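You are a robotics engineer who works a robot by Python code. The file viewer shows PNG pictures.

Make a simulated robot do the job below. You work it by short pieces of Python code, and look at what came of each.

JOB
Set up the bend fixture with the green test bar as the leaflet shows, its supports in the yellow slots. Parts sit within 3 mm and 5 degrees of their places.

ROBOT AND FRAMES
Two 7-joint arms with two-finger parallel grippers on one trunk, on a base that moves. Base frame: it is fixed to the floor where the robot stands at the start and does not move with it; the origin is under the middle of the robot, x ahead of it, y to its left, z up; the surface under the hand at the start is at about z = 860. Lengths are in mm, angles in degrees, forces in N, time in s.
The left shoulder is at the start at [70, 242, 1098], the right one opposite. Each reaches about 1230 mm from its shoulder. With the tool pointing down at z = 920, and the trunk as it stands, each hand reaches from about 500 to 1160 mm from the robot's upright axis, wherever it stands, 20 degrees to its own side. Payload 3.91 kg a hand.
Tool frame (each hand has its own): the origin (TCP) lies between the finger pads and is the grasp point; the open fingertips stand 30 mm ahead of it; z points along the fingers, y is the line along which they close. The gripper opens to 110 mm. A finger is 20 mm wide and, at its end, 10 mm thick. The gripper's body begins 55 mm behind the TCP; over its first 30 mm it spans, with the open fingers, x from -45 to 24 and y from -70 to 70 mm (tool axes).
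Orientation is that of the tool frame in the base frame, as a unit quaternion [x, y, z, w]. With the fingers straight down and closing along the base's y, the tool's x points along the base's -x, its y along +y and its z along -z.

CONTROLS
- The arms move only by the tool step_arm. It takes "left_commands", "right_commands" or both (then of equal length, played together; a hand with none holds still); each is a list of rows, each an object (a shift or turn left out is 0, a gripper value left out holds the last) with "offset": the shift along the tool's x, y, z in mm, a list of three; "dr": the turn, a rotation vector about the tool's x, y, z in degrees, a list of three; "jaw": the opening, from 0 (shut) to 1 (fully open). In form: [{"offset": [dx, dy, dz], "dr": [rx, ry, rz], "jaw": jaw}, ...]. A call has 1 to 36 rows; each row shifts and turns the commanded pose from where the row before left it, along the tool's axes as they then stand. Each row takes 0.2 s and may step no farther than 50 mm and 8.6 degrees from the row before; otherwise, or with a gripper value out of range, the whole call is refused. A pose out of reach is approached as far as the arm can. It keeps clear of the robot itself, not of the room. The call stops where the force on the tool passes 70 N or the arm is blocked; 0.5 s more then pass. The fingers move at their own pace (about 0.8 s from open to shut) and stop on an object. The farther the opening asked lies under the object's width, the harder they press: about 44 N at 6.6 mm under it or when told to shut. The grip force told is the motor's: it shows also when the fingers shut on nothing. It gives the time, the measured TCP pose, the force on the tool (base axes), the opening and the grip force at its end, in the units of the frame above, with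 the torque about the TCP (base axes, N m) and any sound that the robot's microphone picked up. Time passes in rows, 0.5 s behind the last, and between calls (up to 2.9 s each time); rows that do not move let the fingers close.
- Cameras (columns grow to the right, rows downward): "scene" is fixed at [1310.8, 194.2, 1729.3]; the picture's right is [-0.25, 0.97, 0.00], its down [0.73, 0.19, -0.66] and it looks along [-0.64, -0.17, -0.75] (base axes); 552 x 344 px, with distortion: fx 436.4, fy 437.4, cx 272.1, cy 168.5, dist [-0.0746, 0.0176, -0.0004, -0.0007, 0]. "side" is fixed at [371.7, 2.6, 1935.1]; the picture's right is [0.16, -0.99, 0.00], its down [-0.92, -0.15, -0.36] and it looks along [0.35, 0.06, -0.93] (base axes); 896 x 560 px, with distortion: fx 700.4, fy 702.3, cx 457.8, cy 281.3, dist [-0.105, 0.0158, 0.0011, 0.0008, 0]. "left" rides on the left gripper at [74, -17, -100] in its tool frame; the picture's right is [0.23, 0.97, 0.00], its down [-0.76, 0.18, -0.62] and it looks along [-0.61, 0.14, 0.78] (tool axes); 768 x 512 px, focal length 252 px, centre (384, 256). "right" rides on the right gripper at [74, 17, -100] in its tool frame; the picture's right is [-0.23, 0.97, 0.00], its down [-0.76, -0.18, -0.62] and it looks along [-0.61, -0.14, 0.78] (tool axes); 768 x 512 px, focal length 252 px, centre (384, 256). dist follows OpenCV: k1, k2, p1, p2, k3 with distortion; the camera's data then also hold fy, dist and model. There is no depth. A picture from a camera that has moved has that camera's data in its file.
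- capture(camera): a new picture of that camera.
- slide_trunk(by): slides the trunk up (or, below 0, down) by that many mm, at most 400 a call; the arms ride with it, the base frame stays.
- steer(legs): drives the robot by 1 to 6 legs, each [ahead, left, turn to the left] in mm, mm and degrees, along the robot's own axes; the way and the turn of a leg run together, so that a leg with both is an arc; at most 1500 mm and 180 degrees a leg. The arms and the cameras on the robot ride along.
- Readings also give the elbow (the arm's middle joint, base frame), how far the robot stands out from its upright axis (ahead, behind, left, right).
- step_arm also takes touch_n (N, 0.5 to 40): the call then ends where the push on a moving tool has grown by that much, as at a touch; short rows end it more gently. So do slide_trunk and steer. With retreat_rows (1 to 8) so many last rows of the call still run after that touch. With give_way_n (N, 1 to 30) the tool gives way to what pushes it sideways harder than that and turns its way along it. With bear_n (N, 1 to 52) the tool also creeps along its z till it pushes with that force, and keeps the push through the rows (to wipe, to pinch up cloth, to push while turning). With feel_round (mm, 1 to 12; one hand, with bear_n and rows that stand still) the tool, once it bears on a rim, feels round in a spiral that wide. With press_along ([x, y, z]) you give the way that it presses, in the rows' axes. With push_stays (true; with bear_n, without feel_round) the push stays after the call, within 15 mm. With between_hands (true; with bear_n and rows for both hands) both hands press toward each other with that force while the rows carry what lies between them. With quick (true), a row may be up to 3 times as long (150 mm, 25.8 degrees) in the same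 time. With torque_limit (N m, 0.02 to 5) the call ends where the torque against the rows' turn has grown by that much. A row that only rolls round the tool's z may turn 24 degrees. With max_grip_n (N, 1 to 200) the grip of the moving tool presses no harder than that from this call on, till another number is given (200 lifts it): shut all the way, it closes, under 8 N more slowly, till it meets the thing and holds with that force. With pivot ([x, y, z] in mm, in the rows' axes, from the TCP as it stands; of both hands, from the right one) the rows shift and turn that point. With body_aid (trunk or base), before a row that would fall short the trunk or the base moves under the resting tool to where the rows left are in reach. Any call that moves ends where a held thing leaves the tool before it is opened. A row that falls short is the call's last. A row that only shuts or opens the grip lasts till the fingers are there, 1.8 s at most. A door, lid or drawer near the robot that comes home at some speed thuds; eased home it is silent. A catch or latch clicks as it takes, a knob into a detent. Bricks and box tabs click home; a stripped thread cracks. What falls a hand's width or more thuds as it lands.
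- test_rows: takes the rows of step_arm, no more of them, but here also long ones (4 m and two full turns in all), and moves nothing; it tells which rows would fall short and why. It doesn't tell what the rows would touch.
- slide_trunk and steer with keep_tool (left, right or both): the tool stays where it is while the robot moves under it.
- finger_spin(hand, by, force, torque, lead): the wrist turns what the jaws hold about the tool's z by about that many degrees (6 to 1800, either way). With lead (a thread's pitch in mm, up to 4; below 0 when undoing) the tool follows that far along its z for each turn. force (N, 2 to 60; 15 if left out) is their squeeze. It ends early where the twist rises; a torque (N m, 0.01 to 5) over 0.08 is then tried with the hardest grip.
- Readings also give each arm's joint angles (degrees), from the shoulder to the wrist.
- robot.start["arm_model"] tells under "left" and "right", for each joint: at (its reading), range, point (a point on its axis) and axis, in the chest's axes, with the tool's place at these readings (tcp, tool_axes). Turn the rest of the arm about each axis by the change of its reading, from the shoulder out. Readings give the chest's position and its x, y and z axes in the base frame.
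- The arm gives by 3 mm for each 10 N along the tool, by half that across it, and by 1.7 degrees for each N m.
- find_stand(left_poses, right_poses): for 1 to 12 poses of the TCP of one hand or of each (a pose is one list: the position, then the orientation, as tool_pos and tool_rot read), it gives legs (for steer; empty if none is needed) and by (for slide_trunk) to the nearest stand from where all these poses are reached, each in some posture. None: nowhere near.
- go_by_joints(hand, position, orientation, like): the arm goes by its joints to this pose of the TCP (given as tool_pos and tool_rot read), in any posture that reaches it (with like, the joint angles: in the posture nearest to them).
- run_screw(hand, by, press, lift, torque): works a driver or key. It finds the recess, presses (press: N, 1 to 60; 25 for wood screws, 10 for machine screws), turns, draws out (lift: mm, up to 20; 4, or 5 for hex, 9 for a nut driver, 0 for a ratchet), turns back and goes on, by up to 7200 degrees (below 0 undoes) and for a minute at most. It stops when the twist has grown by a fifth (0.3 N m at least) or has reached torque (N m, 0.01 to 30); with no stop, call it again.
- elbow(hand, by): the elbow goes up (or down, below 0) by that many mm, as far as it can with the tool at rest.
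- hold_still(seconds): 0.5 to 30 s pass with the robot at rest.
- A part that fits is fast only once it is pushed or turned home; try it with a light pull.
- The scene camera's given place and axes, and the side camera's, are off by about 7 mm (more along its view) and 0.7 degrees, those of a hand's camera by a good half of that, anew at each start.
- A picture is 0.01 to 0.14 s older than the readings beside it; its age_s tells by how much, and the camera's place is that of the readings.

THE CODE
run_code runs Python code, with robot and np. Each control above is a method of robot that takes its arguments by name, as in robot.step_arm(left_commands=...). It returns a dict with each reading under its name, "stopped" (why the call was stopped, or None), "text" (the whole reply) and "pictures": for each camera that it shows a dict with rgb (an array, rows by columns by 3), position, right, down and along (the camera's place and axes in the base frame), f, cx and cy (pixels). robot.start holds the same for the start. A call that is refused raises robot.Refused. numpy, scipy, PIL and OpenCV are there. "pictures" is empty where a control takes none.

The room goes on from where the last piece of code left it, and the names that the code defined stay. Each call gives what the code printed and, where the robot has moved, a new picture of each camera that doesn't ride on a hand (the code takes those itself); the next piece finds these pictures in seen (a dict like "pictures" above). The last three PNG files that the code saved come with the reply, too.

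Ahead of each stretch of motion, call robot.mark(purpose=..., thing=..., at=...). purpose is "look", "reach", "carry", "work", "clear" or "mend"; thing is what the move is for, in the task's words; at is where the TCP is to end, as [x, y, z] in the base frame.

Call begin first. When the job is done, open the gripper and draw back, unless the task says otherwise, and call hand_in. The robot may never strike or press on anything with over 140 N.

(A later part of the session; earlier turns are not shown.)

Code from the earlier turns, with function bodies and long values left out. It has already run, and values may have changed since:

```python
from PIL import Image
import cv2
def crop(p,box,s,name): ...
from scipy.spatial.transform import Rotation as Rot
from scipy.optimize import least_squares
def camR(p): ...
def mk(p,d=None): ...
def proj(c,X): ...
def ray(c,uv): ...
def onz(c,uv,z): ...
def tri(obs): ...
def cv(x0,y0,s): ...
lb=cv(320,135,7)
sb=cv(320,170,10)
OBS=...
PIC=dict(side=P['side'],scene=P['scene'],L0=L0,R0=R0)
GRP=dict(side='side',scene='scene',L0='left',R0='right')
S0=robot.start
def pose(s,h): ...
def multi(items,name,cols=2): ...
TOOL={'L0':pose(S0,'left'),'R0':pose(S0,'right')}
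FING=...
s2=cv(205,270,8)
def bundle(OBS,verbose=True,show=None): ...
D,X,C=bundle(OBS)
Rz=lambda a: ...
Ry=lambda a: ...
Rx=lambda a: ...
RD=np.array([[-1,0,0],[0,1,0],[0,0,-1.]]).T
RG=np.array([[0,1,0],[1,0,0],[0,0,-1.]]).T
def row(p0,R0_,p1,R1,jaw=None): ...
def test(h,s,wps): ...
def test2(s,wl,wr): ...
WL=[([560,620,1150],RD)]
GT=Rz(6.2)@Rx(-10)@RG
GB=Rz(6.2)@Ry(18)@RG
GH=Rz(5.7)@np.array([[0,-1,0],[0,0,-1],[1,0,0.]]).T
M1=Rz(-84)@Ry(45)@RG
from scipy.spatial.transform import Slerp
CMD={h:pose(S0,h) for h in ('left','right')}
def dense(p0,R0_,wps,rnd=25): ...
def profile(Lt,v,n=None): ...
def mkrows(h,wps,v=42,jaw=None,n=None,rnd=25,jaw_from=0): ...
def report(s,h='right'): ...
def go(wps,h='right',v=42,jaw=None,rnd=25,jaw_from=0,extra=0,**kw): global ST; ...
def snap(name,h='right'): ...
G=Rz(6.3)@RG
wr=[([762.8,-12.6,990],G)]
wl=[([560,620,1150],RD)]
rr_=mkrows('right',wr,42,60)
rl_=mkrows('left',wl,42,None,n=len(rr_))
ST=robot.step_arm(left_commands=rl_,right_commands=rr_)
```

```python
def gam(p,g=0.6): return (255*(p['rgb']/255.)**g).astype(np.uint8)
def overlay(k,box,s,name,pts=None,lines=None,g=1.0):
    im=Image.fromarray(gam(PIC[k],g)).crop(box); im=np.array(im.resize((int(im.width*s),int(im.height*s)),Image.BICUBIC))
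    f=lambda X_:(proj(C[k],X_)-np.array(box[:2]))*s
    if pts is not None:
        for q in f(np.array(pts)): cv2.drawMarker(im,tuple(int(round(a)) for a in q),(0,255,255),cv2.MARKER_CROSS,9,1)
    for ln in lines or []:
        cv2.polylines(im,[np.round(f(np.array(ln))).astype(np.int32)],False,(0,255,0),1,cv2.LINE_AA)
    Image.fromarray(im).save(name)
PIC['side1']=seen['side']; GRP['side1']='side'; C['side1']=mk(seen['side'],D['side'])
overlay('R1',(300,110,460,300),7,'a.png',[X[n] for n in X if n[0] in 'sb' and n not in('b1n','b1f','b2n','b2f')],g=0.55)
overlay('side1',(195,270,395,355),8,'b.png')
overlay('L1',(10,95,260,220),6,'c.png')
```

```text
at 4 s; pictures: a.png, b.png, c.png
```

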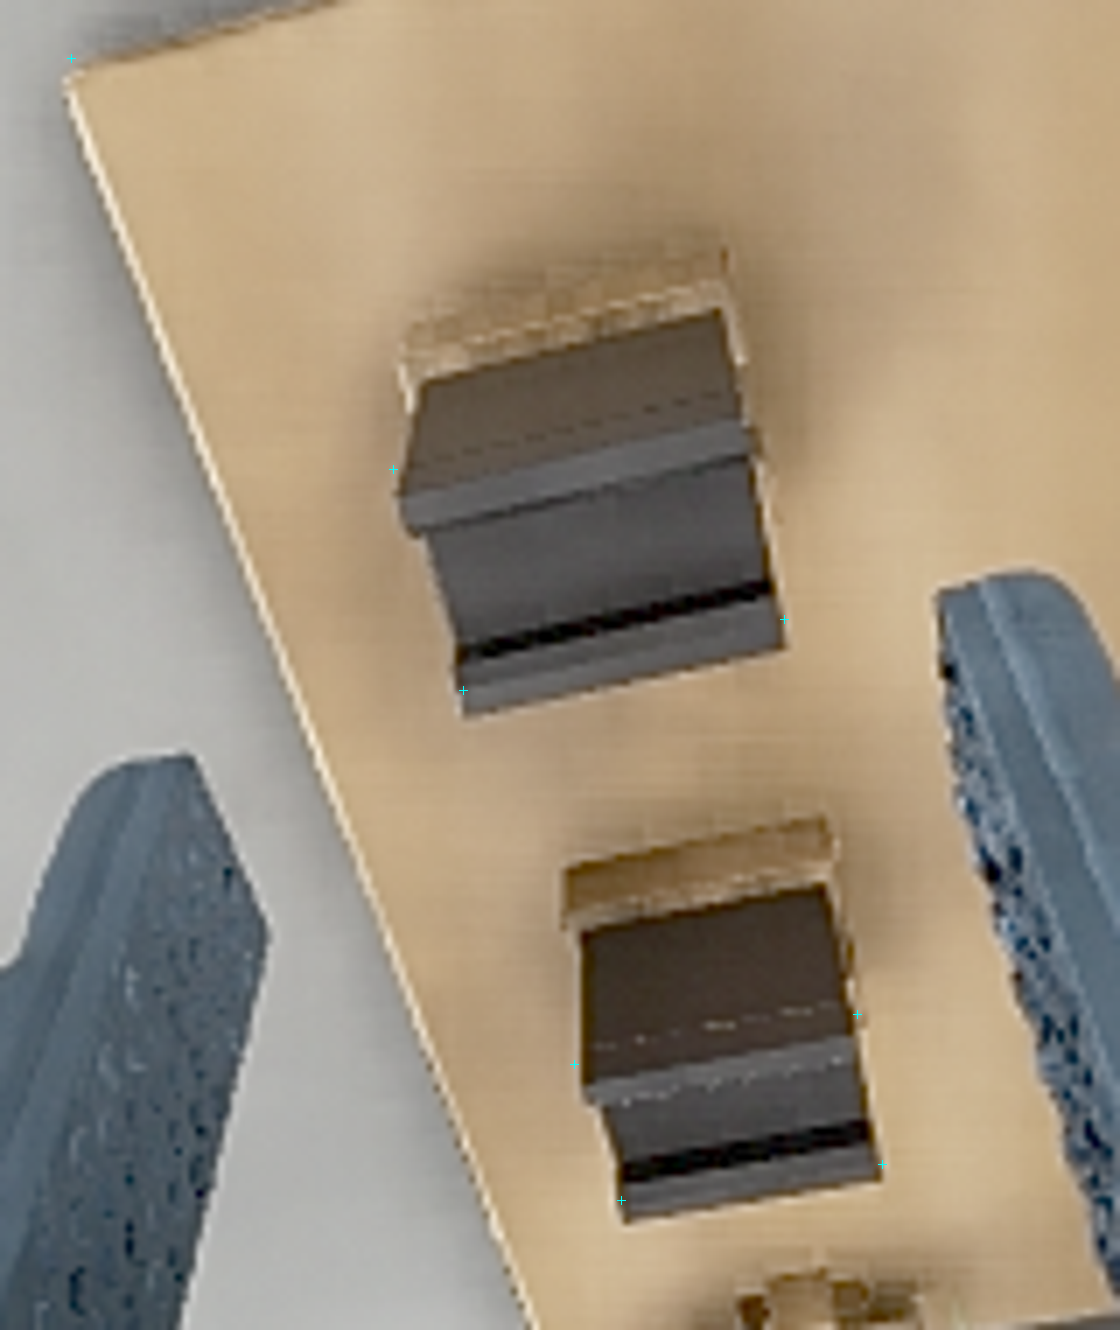

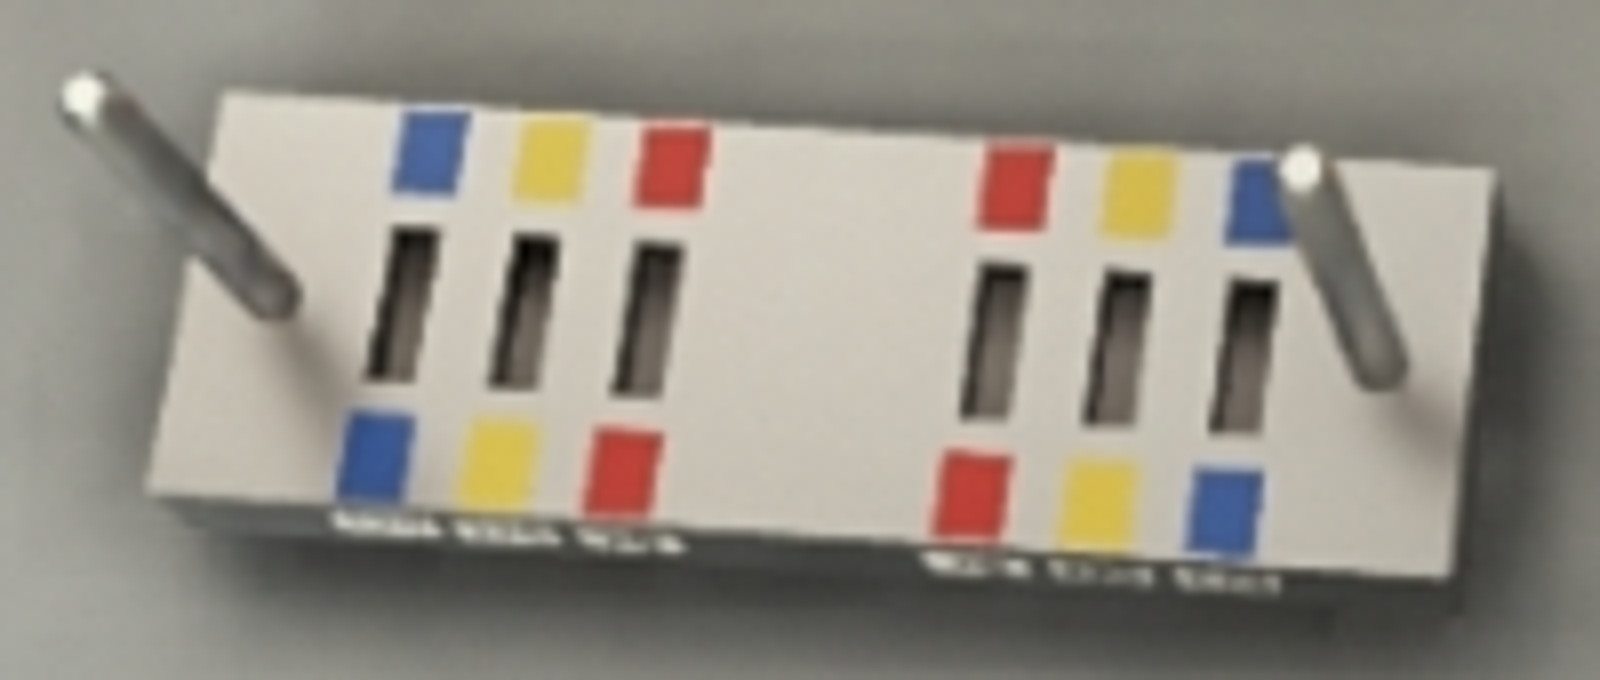

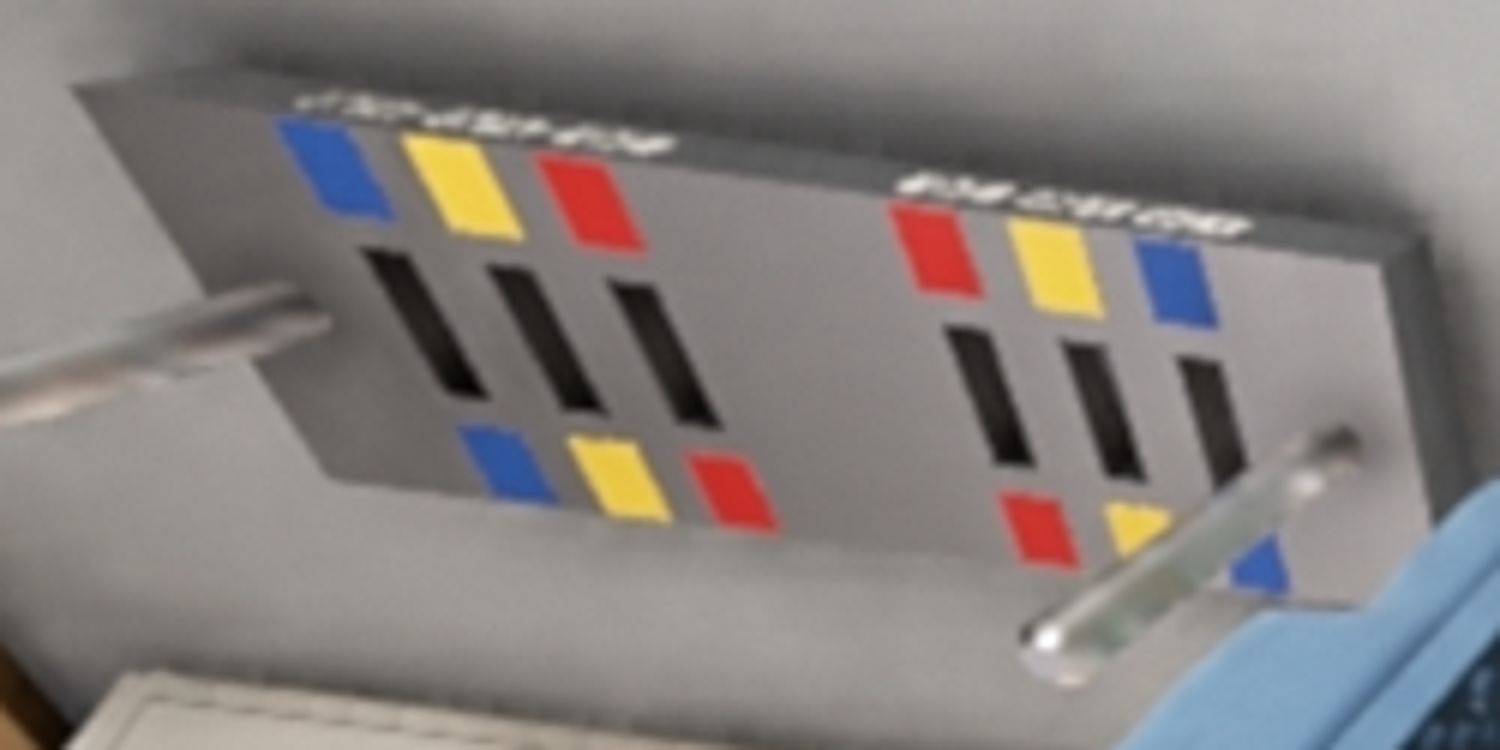

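```python
for k in ('L0','L1','R0','R1'):
    p,R=TOOL[k]; c=mk(PIC[k]); print(k,R.T@(c['t']-p),Rot.from_matrix(R.T@c['R']).as_rotvec(degrees=True))
a=cv(300,110,7); h2=cv(0,0,2); b=cv(195,270,8); c_=cv(10,95,6)
def add(k,f,d):
    for n,uv in d.items(): OBS.setdefault(n,{})[k]=f(*uv)
add('R1',a,dict(bNL=(66,85),s1NL=(395,497),s1NR=(464,718),s1FR=(786,647),s2NL=(581,1085),s2NR=(624,1224),s2FR=(883,1178),s2FL=(857,1034)))
add('R1',h2,dict(bFL=(1443,18),gFL=(1031,412),gNL=(959,426),rTopL=(1088,501),rBotL=(1127,485)))
add('side',b,dict(y1f=(1139,194),y2n=(499,465),y2f=(552,160),b1n=(1225,512),b2f=(431,153),p2=(83,95),r1f=(1016,188),r2n=(623,473),r2f=(672,167),sy1=(1118,349),sy2=(524,312),sr1=(995,341),sr2=(647,320),sb1=(1244,357),sb2=(403,305),fFL=(224,90)))
add('L1',c_,dict(b1n=(336,170),y1n=(463,187),r1n=(592,204),r2n=(937,251),y2n=(1057,268),b2n=(1177,285),b1f=(507,465),y1f=(620,478),r1f=(733,493),r2f=(1040,531),sb1=(424,324),sy1=(546,340),sr1=(665,355),sr2=(991,396),sy2=(1103,411),fNR=(72,88),fNL=(1381,263),fFR=(335,478)))
add('L0',lb,dict(r1f=(512,516),r2n=(890,283),r2f=(810,554)))
add('scene',sb,dict(r1f=(536,552),r2n=(825,366),r2f=(838,586),sb1=(325,415),sy1=(429,428),sr1=(536,440),sr2=(831,475),sy2=(936,487),sb2=(1042,498)))
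FING+= [('R1',[10,30,30],a(936,592)),('R1',[10,-30,30],a(194,755)),('R1',[-10,-30,30],a(272,935))]
def bundle(OBS,verbose=True,show=None):
    gs=['side','scene','left','right']; names=[n for n in OBS if len(OBS[n])>1]
    C={k:mk(v) for k,v in PIC.items()}
    X0=np.array([tri([(C[k],uv) for k,uv in OBS[n].items()])[0] for n in names])
    sig=np.array([[4,4,9,.45,.45,.45]]*2+[[2.5,2.5,6,.3,.3,.3]]*2)
    IDX={k:[i for i,n in enumerate(names) if k in OBS[n]] for k in PIC}
    UV={k:np.array([OBS[names[i]][k] for i in IDX[k]]) for k in PIC}
    hk=[k for k in PIC if GRP[k] in('left','right') and IDX[k]]; m=24+6*len(hk)
    used=[k for k in PIC if IDX[k] or any(k==f_[0] for f_ in FING)]
    def f(x):
        D=x[:24].reshape(4,6); E=x[24:m].reshape(-1,6); X=x[m:].reshape(-1,3)
        C={k:mk(PIC[k],D[gs.index(GRP[k])]+(E[hk.index(k)] if k in hk else 0)) for k in used}
        r=[(D/sig).ravel(),(E/np.array([.4,.4,.4,.06,.06,.06])).ravel()]
        for k in C:
            if IDX[k]: r.append(((proj(C[k],X[IDX[k]])-UV[k])/0.4).ravel())
        for k,T,uv in FING:
            p,R=TOOL[k]; r.append((proj(mk(PIC[k],D[gs.index(GRP[k])]),p+R@np.array(T))[0]-uv)/1.2)
        return np.concatenate(r)
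    s=least_squares(f,np.r_[np.zeros(m),X0.ravel()],loss='soft_l1',f_scale=2)
    D=dict(zip(gs,s.x[:24].reshape(4,6))); X=dict(zip(names,s.x[m:].reshape(-1,3))); E=dict(zip(hk,s.x[24:m].reshape(-1,6)))
    C={k:mk(v,D[GRP[k]]+E.get(k,0)) for k,v in PIC.items()}
    if verbose:
        print(D); print(E)
        for n in names:
            if show is None or show in OBS[n]: print(n,X[n],{k:round(float(np.linalg.norm(proj(C[k],X[n])[0]-uv)),1) for k,uv in OBS[n].items()})
    return D,X,C
D,X,C=bundle(OBS)
overlay('R1',(460,185,640,300),8,'a.png',g=0.7)
```

```text
L0 [  73.04  -19.16 -100.86] [-32.65 -25.65  73.86]
L1 [ 74.04 -17.75 -98.86] [-32.55 -25.59  73.86]
R0 [ 74.06  17.55 -99.09] [-27.5  -34.53  98.9 ]
R1 [  74.4    16.68 -100.19] [-27.58 -34.4   98.84]
{'side': array([ 0.33,  1.76,  2.44, -0.12, -0.31, -0.41]), 'scene': array([-0.18,  2.06, -9.99,  0.  , -0.01,  0.44]), 'left': array([ 2.92, -0.09,  9.04,  0.29, -0.06, -0.36]), 'right': array([ 0.15, -1.77,  1.45, -0.28,  0.04,  0.14])}
{'L0': array([-0.21, -0.09, -0.  ,  0.03,  0.  ,  0.01]), 'R0': array([-0.15,  0.14, -0.13, -0.02, -0.01, -0.03]), 'R1': array([-0.15, -0.66, -0.07,  0.03, -0.01,  0.04]), 'L1': array([-0.12,  0.16, -0.05, -0.02, -0.03, -0.02])}
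bFL [983.43  59.68 871.58] {'side': 0.2, 'scene': 0.3, 'R0': 0.3, 'R1': 0.1}
bFR [1026.71 -335.24  873.21] {'side': 0.3, 'scene': 0.4, 'R0': 0.3, 'L0': 0.1}
bNL [709.12  29.12 869.95] {'side': 0.2, 'scene': 0.5, 'R0': 0.7, 'L0': 0.2, 'R1': 0.5}
bNR [ 752.87 -365.33  872.62] {'side': 0.1, 'scene': 0.0, 'R0': 0.1}
gFL [871.61 -52.03 893.47] {'side': 0.3, 'scene': 0.4, 'R0': 0.2, 'R1': 0.2}
gFR [ 893.35 -251.05  894.66] {'side': 0.4, 'scene': 0.3, 'R0': 0.3, 'L0': 0.2}
gNL [842.42 -55.74 892.39] {'side': 0.6, 'scene': 0.4, 'R0': 0.6, 'R1': 0.4}
gNR [ 864.97 -253.16  893.1 ] {'side': 0.3, 'scene': 0.2, 'R0': 0.3, 'L0': 0.2}
holeR [ 917.07 -328.28  898.29] {'side': 0.3, 'R0': 0.2, 'L0': 0.1}
ring [ 900.37 -217.72  901.61] {'side': 0.6, 'R0': 0.5, 'L0': 0.6}
ball [ 796.35 -321.53  888.46] {'side': 0.3, 'scene': 0.2, 'R0': 0.4}
rTopR [ 924.2  -343.74  912.71] {'side': 0.4, 'scene': 0.1, 'R0': 0.3, 'L0': 0.3}
rBotR [ 942.52 -342.15  907.38] {'side': 0.3, 'scene': 0.1, 'R0': 0.1, 'L0': 0.2}
rTopL [896.42 -89.39 912.16] {'side': 0.6, 'scene': 0.7, 'R1': 0.2}
rBotL [916.12 -88.25 905.21] {'side': 0.4, 'scene': 0.3, 'R1': 0.3}
rLowR [ 914.41 -344.81  882.9 ] {'side': 0.3, 'R0': 0.4, 'L0': 0.0}
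s1NL [743.69  -3.46 918.18] {'side': 0.6, 'scene': 0.1, 'R0': 0.3, 'R1': 0.1}
s1FR [781.74 -24.38 918.83] {'side': 0.3, 'scene': 0.1, 'R0': 0.3, 'L0': 0.5, 'R1': 0.2}
s1NR [746.48 -28.92 918.04] {'side': 0.3, 'scene': 0.3, 'R0': 0.4, 'L0': 0.9, 'R1': 0.2}
s2NL [752.22 -82.84 918.27] {'side': 0.5, 'scene': 0.5, 'R0': 0.3, 'L0': 0.7, 'R1': 0.5}
s2NR [ 755.27 -108.43  917.89] {'side': 0.3, 'scene': 0.2, 'R0': 0.4, 'L0': 0.3, 'R1': 0.4}
s2FR [ 790.65 -104.17  919.  ] {'side': 0.3, 'scene': 0.3, 'R0': 0.3, 'L0': 0.5, 'R1': 0.4}
s2FL [787.93 -78.69 918.68] {'side': 0.2, 'scene': 0.8, 'R0': 0.3, 'L0': 0.5, 'R1': 0.0}
y1n [646.83 249.71 888.14] {'scene': 0.1, 'L0': 0.2, 'side': 0.2, 'L1': 0.1}
y1f [710.52 256.07 887.91] {'scene': 0.0, 'L0': 0.0, 'side': 0.2, 'L1': 0.1}
y2n [634.84 369.13 887.07] {'scene': 0.1, 'L0': 0.1, 'side': 0.1, 'L1': 0.1}
y2f [698.37 375.28 887.62] {'scene': 0.0, 'L0': 0.1, 'side': 0.1}
b1n [649.46 224.85 888.07] {'scene': 0.1, 'L0': 0.1, 'side': 0.0, 'L1': 0.1}
b1f [712.93 231.36 888.06] {'scene': 0.2, 'L0': 0.1, 'L1': 0.1}
b2n [632.49 394.09 886.74] {'scene': 0.2, 'L0': 0.1, 'side': 0.1, 'L1': 0.1}
b2f [695.9  400.32 887.06] {'scene': 0.0, 'L0': 0.1, 'side': 0.1}
p1 [684.1  201.59 998.95] {'scene': 0.2, 'L0': 0.1, 'side': 0.1}
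p2 [660.82 423.21 999.75] {'scene': 0.5, 'L0': 0.1, 'side': 0.4}
r1n [644.27 274.79 887.65] {'side': 0.1, 'scene': 0.1, 'L0': 0.1, 'L1': 0.0}
fNL [618.03 438.21 885.42] {'side': 0.3, 'L0': 0.1, 'L1': 0.3}
fNR [644.54 179.16 887.61] {'side': 0.1, 'L0': 0.3, 'L1': 0.2}
fFR [727.54 187.45 886.71] {'side': 0.3, 'scene': 0.8, 'L1': 0.3}
r1f [708.07 281.06 887.62] {'side': 0.1, 'L1': 0.1, 'L0': 0.1, 'scene': 0.0}
r2n [637.34 344.27 887.16] {'side': 0.1, 'L1': 0.1, 'L0': 0.0, 'scene': 0.1}
r2f [701.15 350.77 887.42] {'side': 0.2, 'L1': 0.1, 'L0': 0.1, 'scene': 0.1}
sy1 [678.47 252.87 887.87] {'side': 0.1, 'L1': 0.0, 'scene': 0.1}
sy2 [666.35 372.24 887.13] {'side': 0.1, 'L1': 0.1, 'scene': 0.1}
sr1 [676.   277.67 887.61] {'side': 0.1, 'L1': 0.1, 'scene': 0.1}
sr2 [668.84 347.48 886.98] {'side': 0.1, 'L1': 0.1, 'scene': 0.1}
sb1 [680.85 227.9  888.24] {'side': 0.1, 'L1': 0.1, 'scene': 0.1}
sb2 [663.75 397.05 886.91] {'side': 0.0, 'scene': 0.0}
at 4 s; pictures: a.png
```

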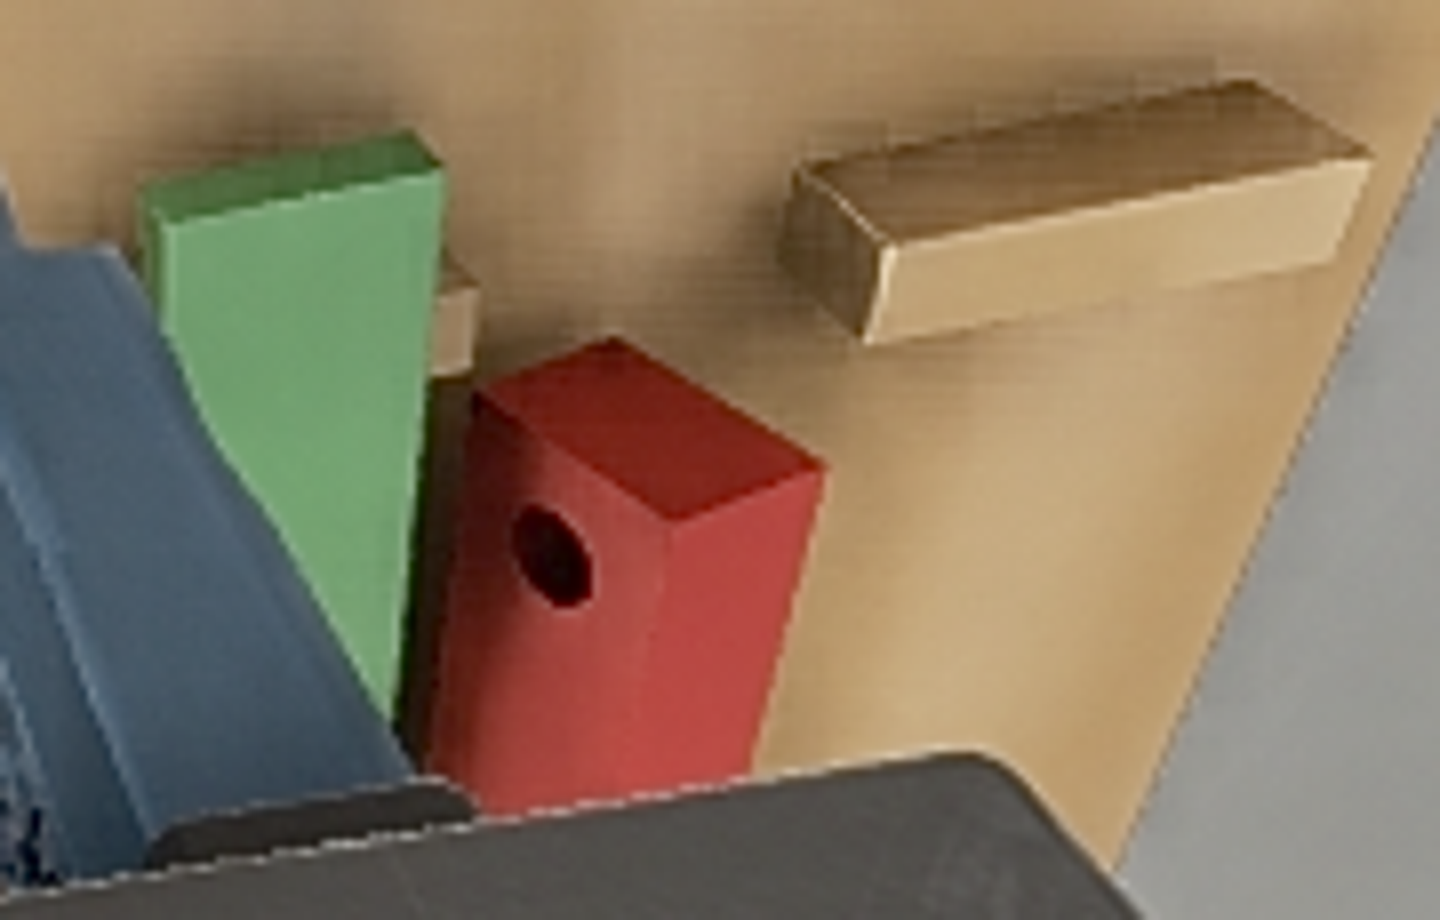

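```python
q=[onz(C['R1'],a(*uv),918.3) for uv in ((395,497),(464,718),(786,647),(746,422))]
print(q,np.mean(q,0),np.degrees(np.arctan2(*((q[2]-q[1]+q[3]-q[0])[[1,0]]))))
q=[onz(C['R1'],a(*uv),918.3) for uv in ((581,1085),(624,1224),(883,1178),(857,1034))]
print(q,np.mean(q,0),np.degrees(np.arctan2(*((q[2]-q[1]+q[3]-q[0])[[1,0]]))))
def grip(w,h='right',n=1,**kw):
    global ST
    ST=robot.step_arm(**{h+'_commands':[{'jaw':w/110}]+[{}]*(n-1)},**kw); report(ST,h); return ST
robot.mark(purpose='reach',thing='first support',at=[763.3,-13.5,927])
go([([763.3,-13.5,927],G)],v=22)
grip(0)
crop(gam(snap('R2'),0.7),(192,100,576,356),4,'r.png')
```

```text
[array([743.74,  -3.46, 918.3 ]), array([746.5 , -28.96, 918.3 ]), array([781.86, -24.81, 918.3 ]), array([779.21,  -0.22, 918.3 ])] [762.83 -14.36 918.3 ] 5.952781097867615
[array([752.66, -82.97, 918.3 ]), array([ 755.4 , -108.57,  918.3 ]), array([ 790.75, -104.33,  918.3 ]), array([787.95, -78.96, 918.3 ])] [771.69 -93.71 918.3 ] 6.6589930377374005
t 5.6 stop: None | pos [762.7 -12.9 927.6] err [-0.6  0.6  0.6] [0.16 0.01 0.02] F [-0.4, -0.1, 0.2] T [-0.02, 0.0, -0.01] open 60.1 grip 0.1 J [94.8, 29.6, -93.4, 101.0, -86.5, 87.7, -25.1]
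t 6.6 stop: None | pos [763.  -12.7 928. ] err [-0.3  0.8  1. ] [0.08 0.09 0.02] F [-0.3, -0.1, 1.3] T [0.0, -0.06, 0.01] open 35.7 grip 43.8 J [94.8, 29.5, -93.4, 100.8, -86.5, 87.8, -25.1]
at 7 s; pictures: scene, side, r.png
```

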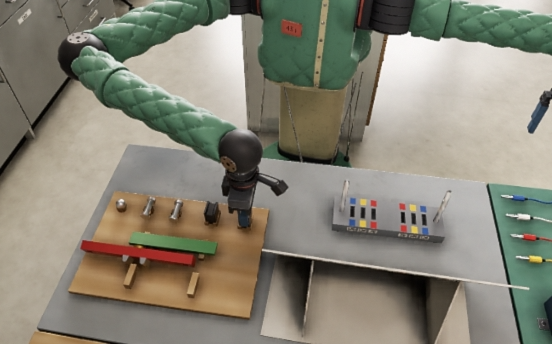

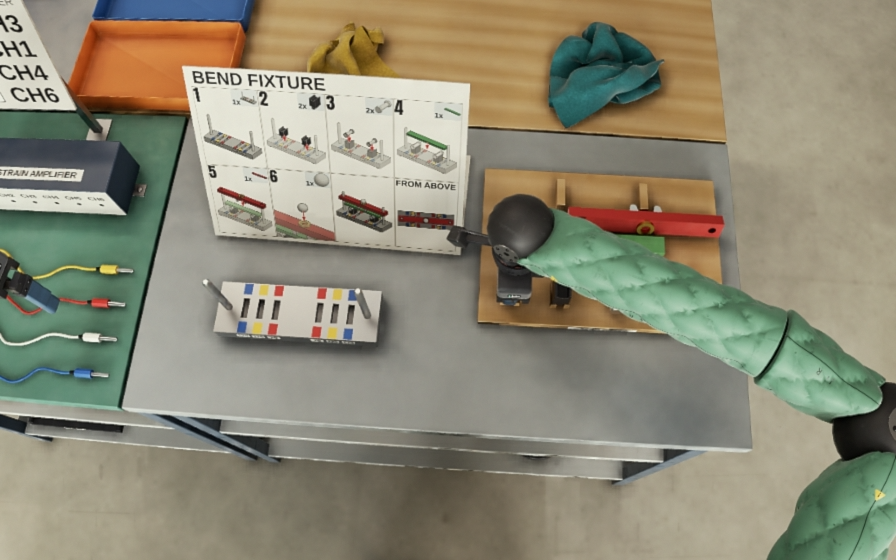

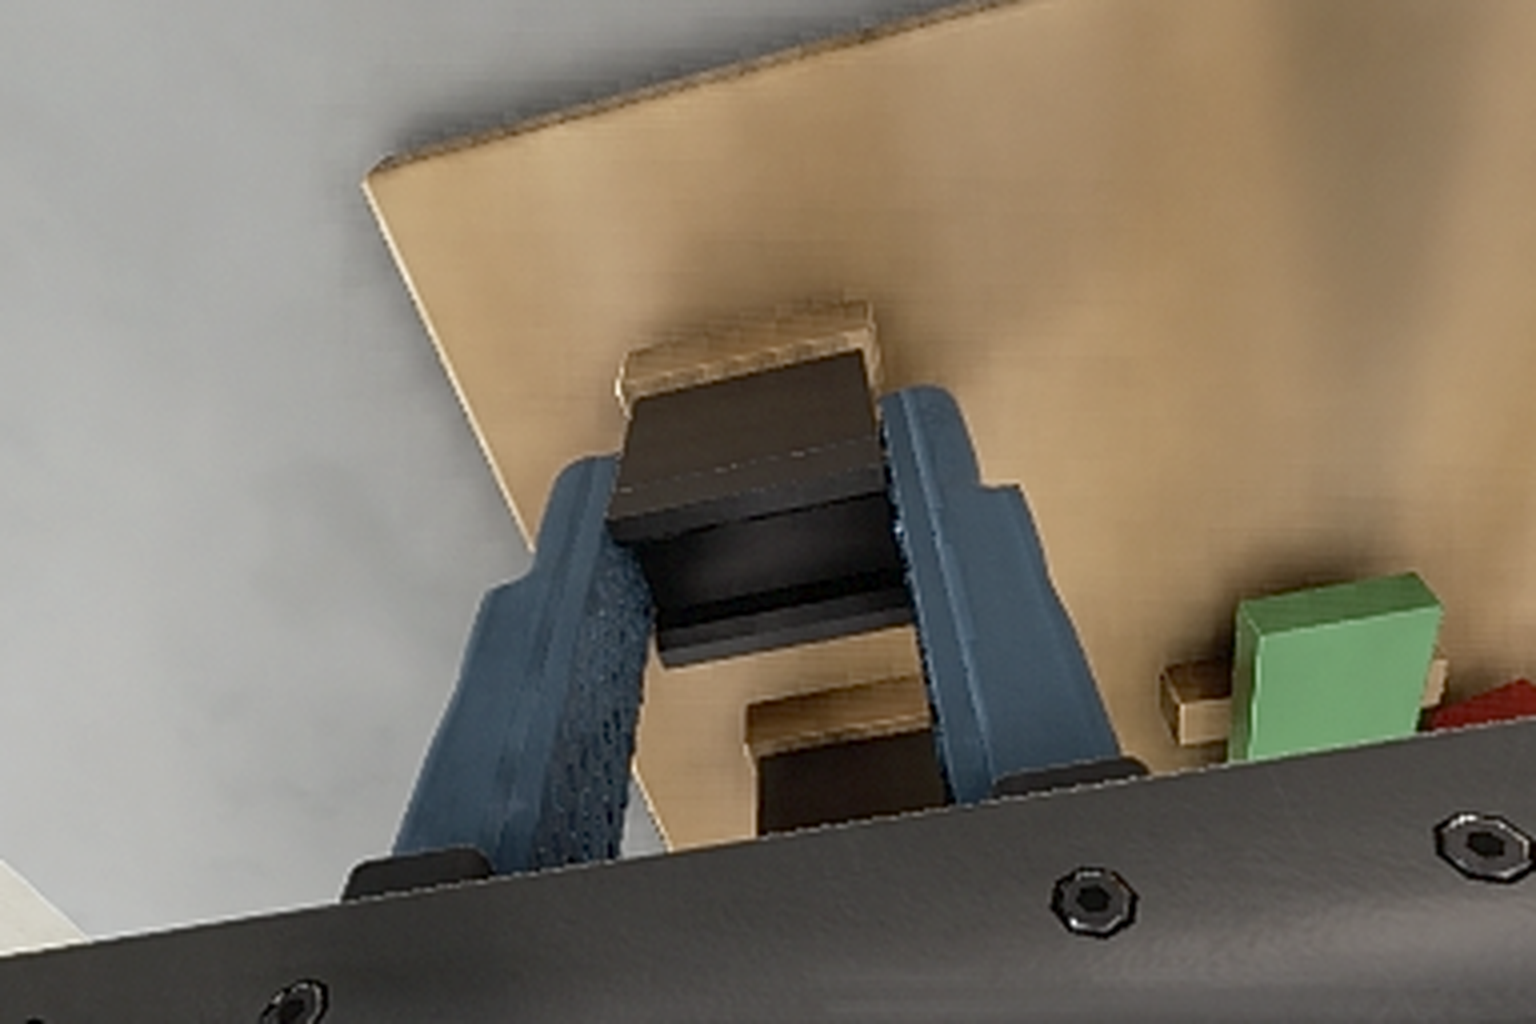

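```python
GF=Rz(5.77)@RG
robot.mark(purpose='carry',thing='first support',at=[666.4,373,934])
go([([763.3,-13.5,990],G),([700,130,1085],GF),([671,320,1085],GF),([666.6,373,1030],GF),([666.6,373,968],GF)],v=42,rnd=35)
crop(gam(snap('R3'),0.8),(0,0,768,512),2,'r.png'); crop(snap('L3','left'),(0,60,300,260),5,'l.png')
overlay('R3',(270,110,500,330),6,'a.png',[X[n] for n in ('y2n','y2f','b2n','b2f','r2n','r2f','sy2','sb2','sr2','r1n','r1f','p2')],g=0.7)
```

```text
t 10.6 stop: None | pos [666.8 374.4 971.2] err [0.2 1.4 3.2] [0.08 0.09 0.07] F [-0.4, 0.1, -2.6] T [0.05, -0.01, 0.01] open 35.7 grip 44.1 J [98.7, -8.0, -92.1, 79.2, -81.3, 88.0, -8.8]
at 11 s; pictures: scene, side, r.png, l.png, a.png
```

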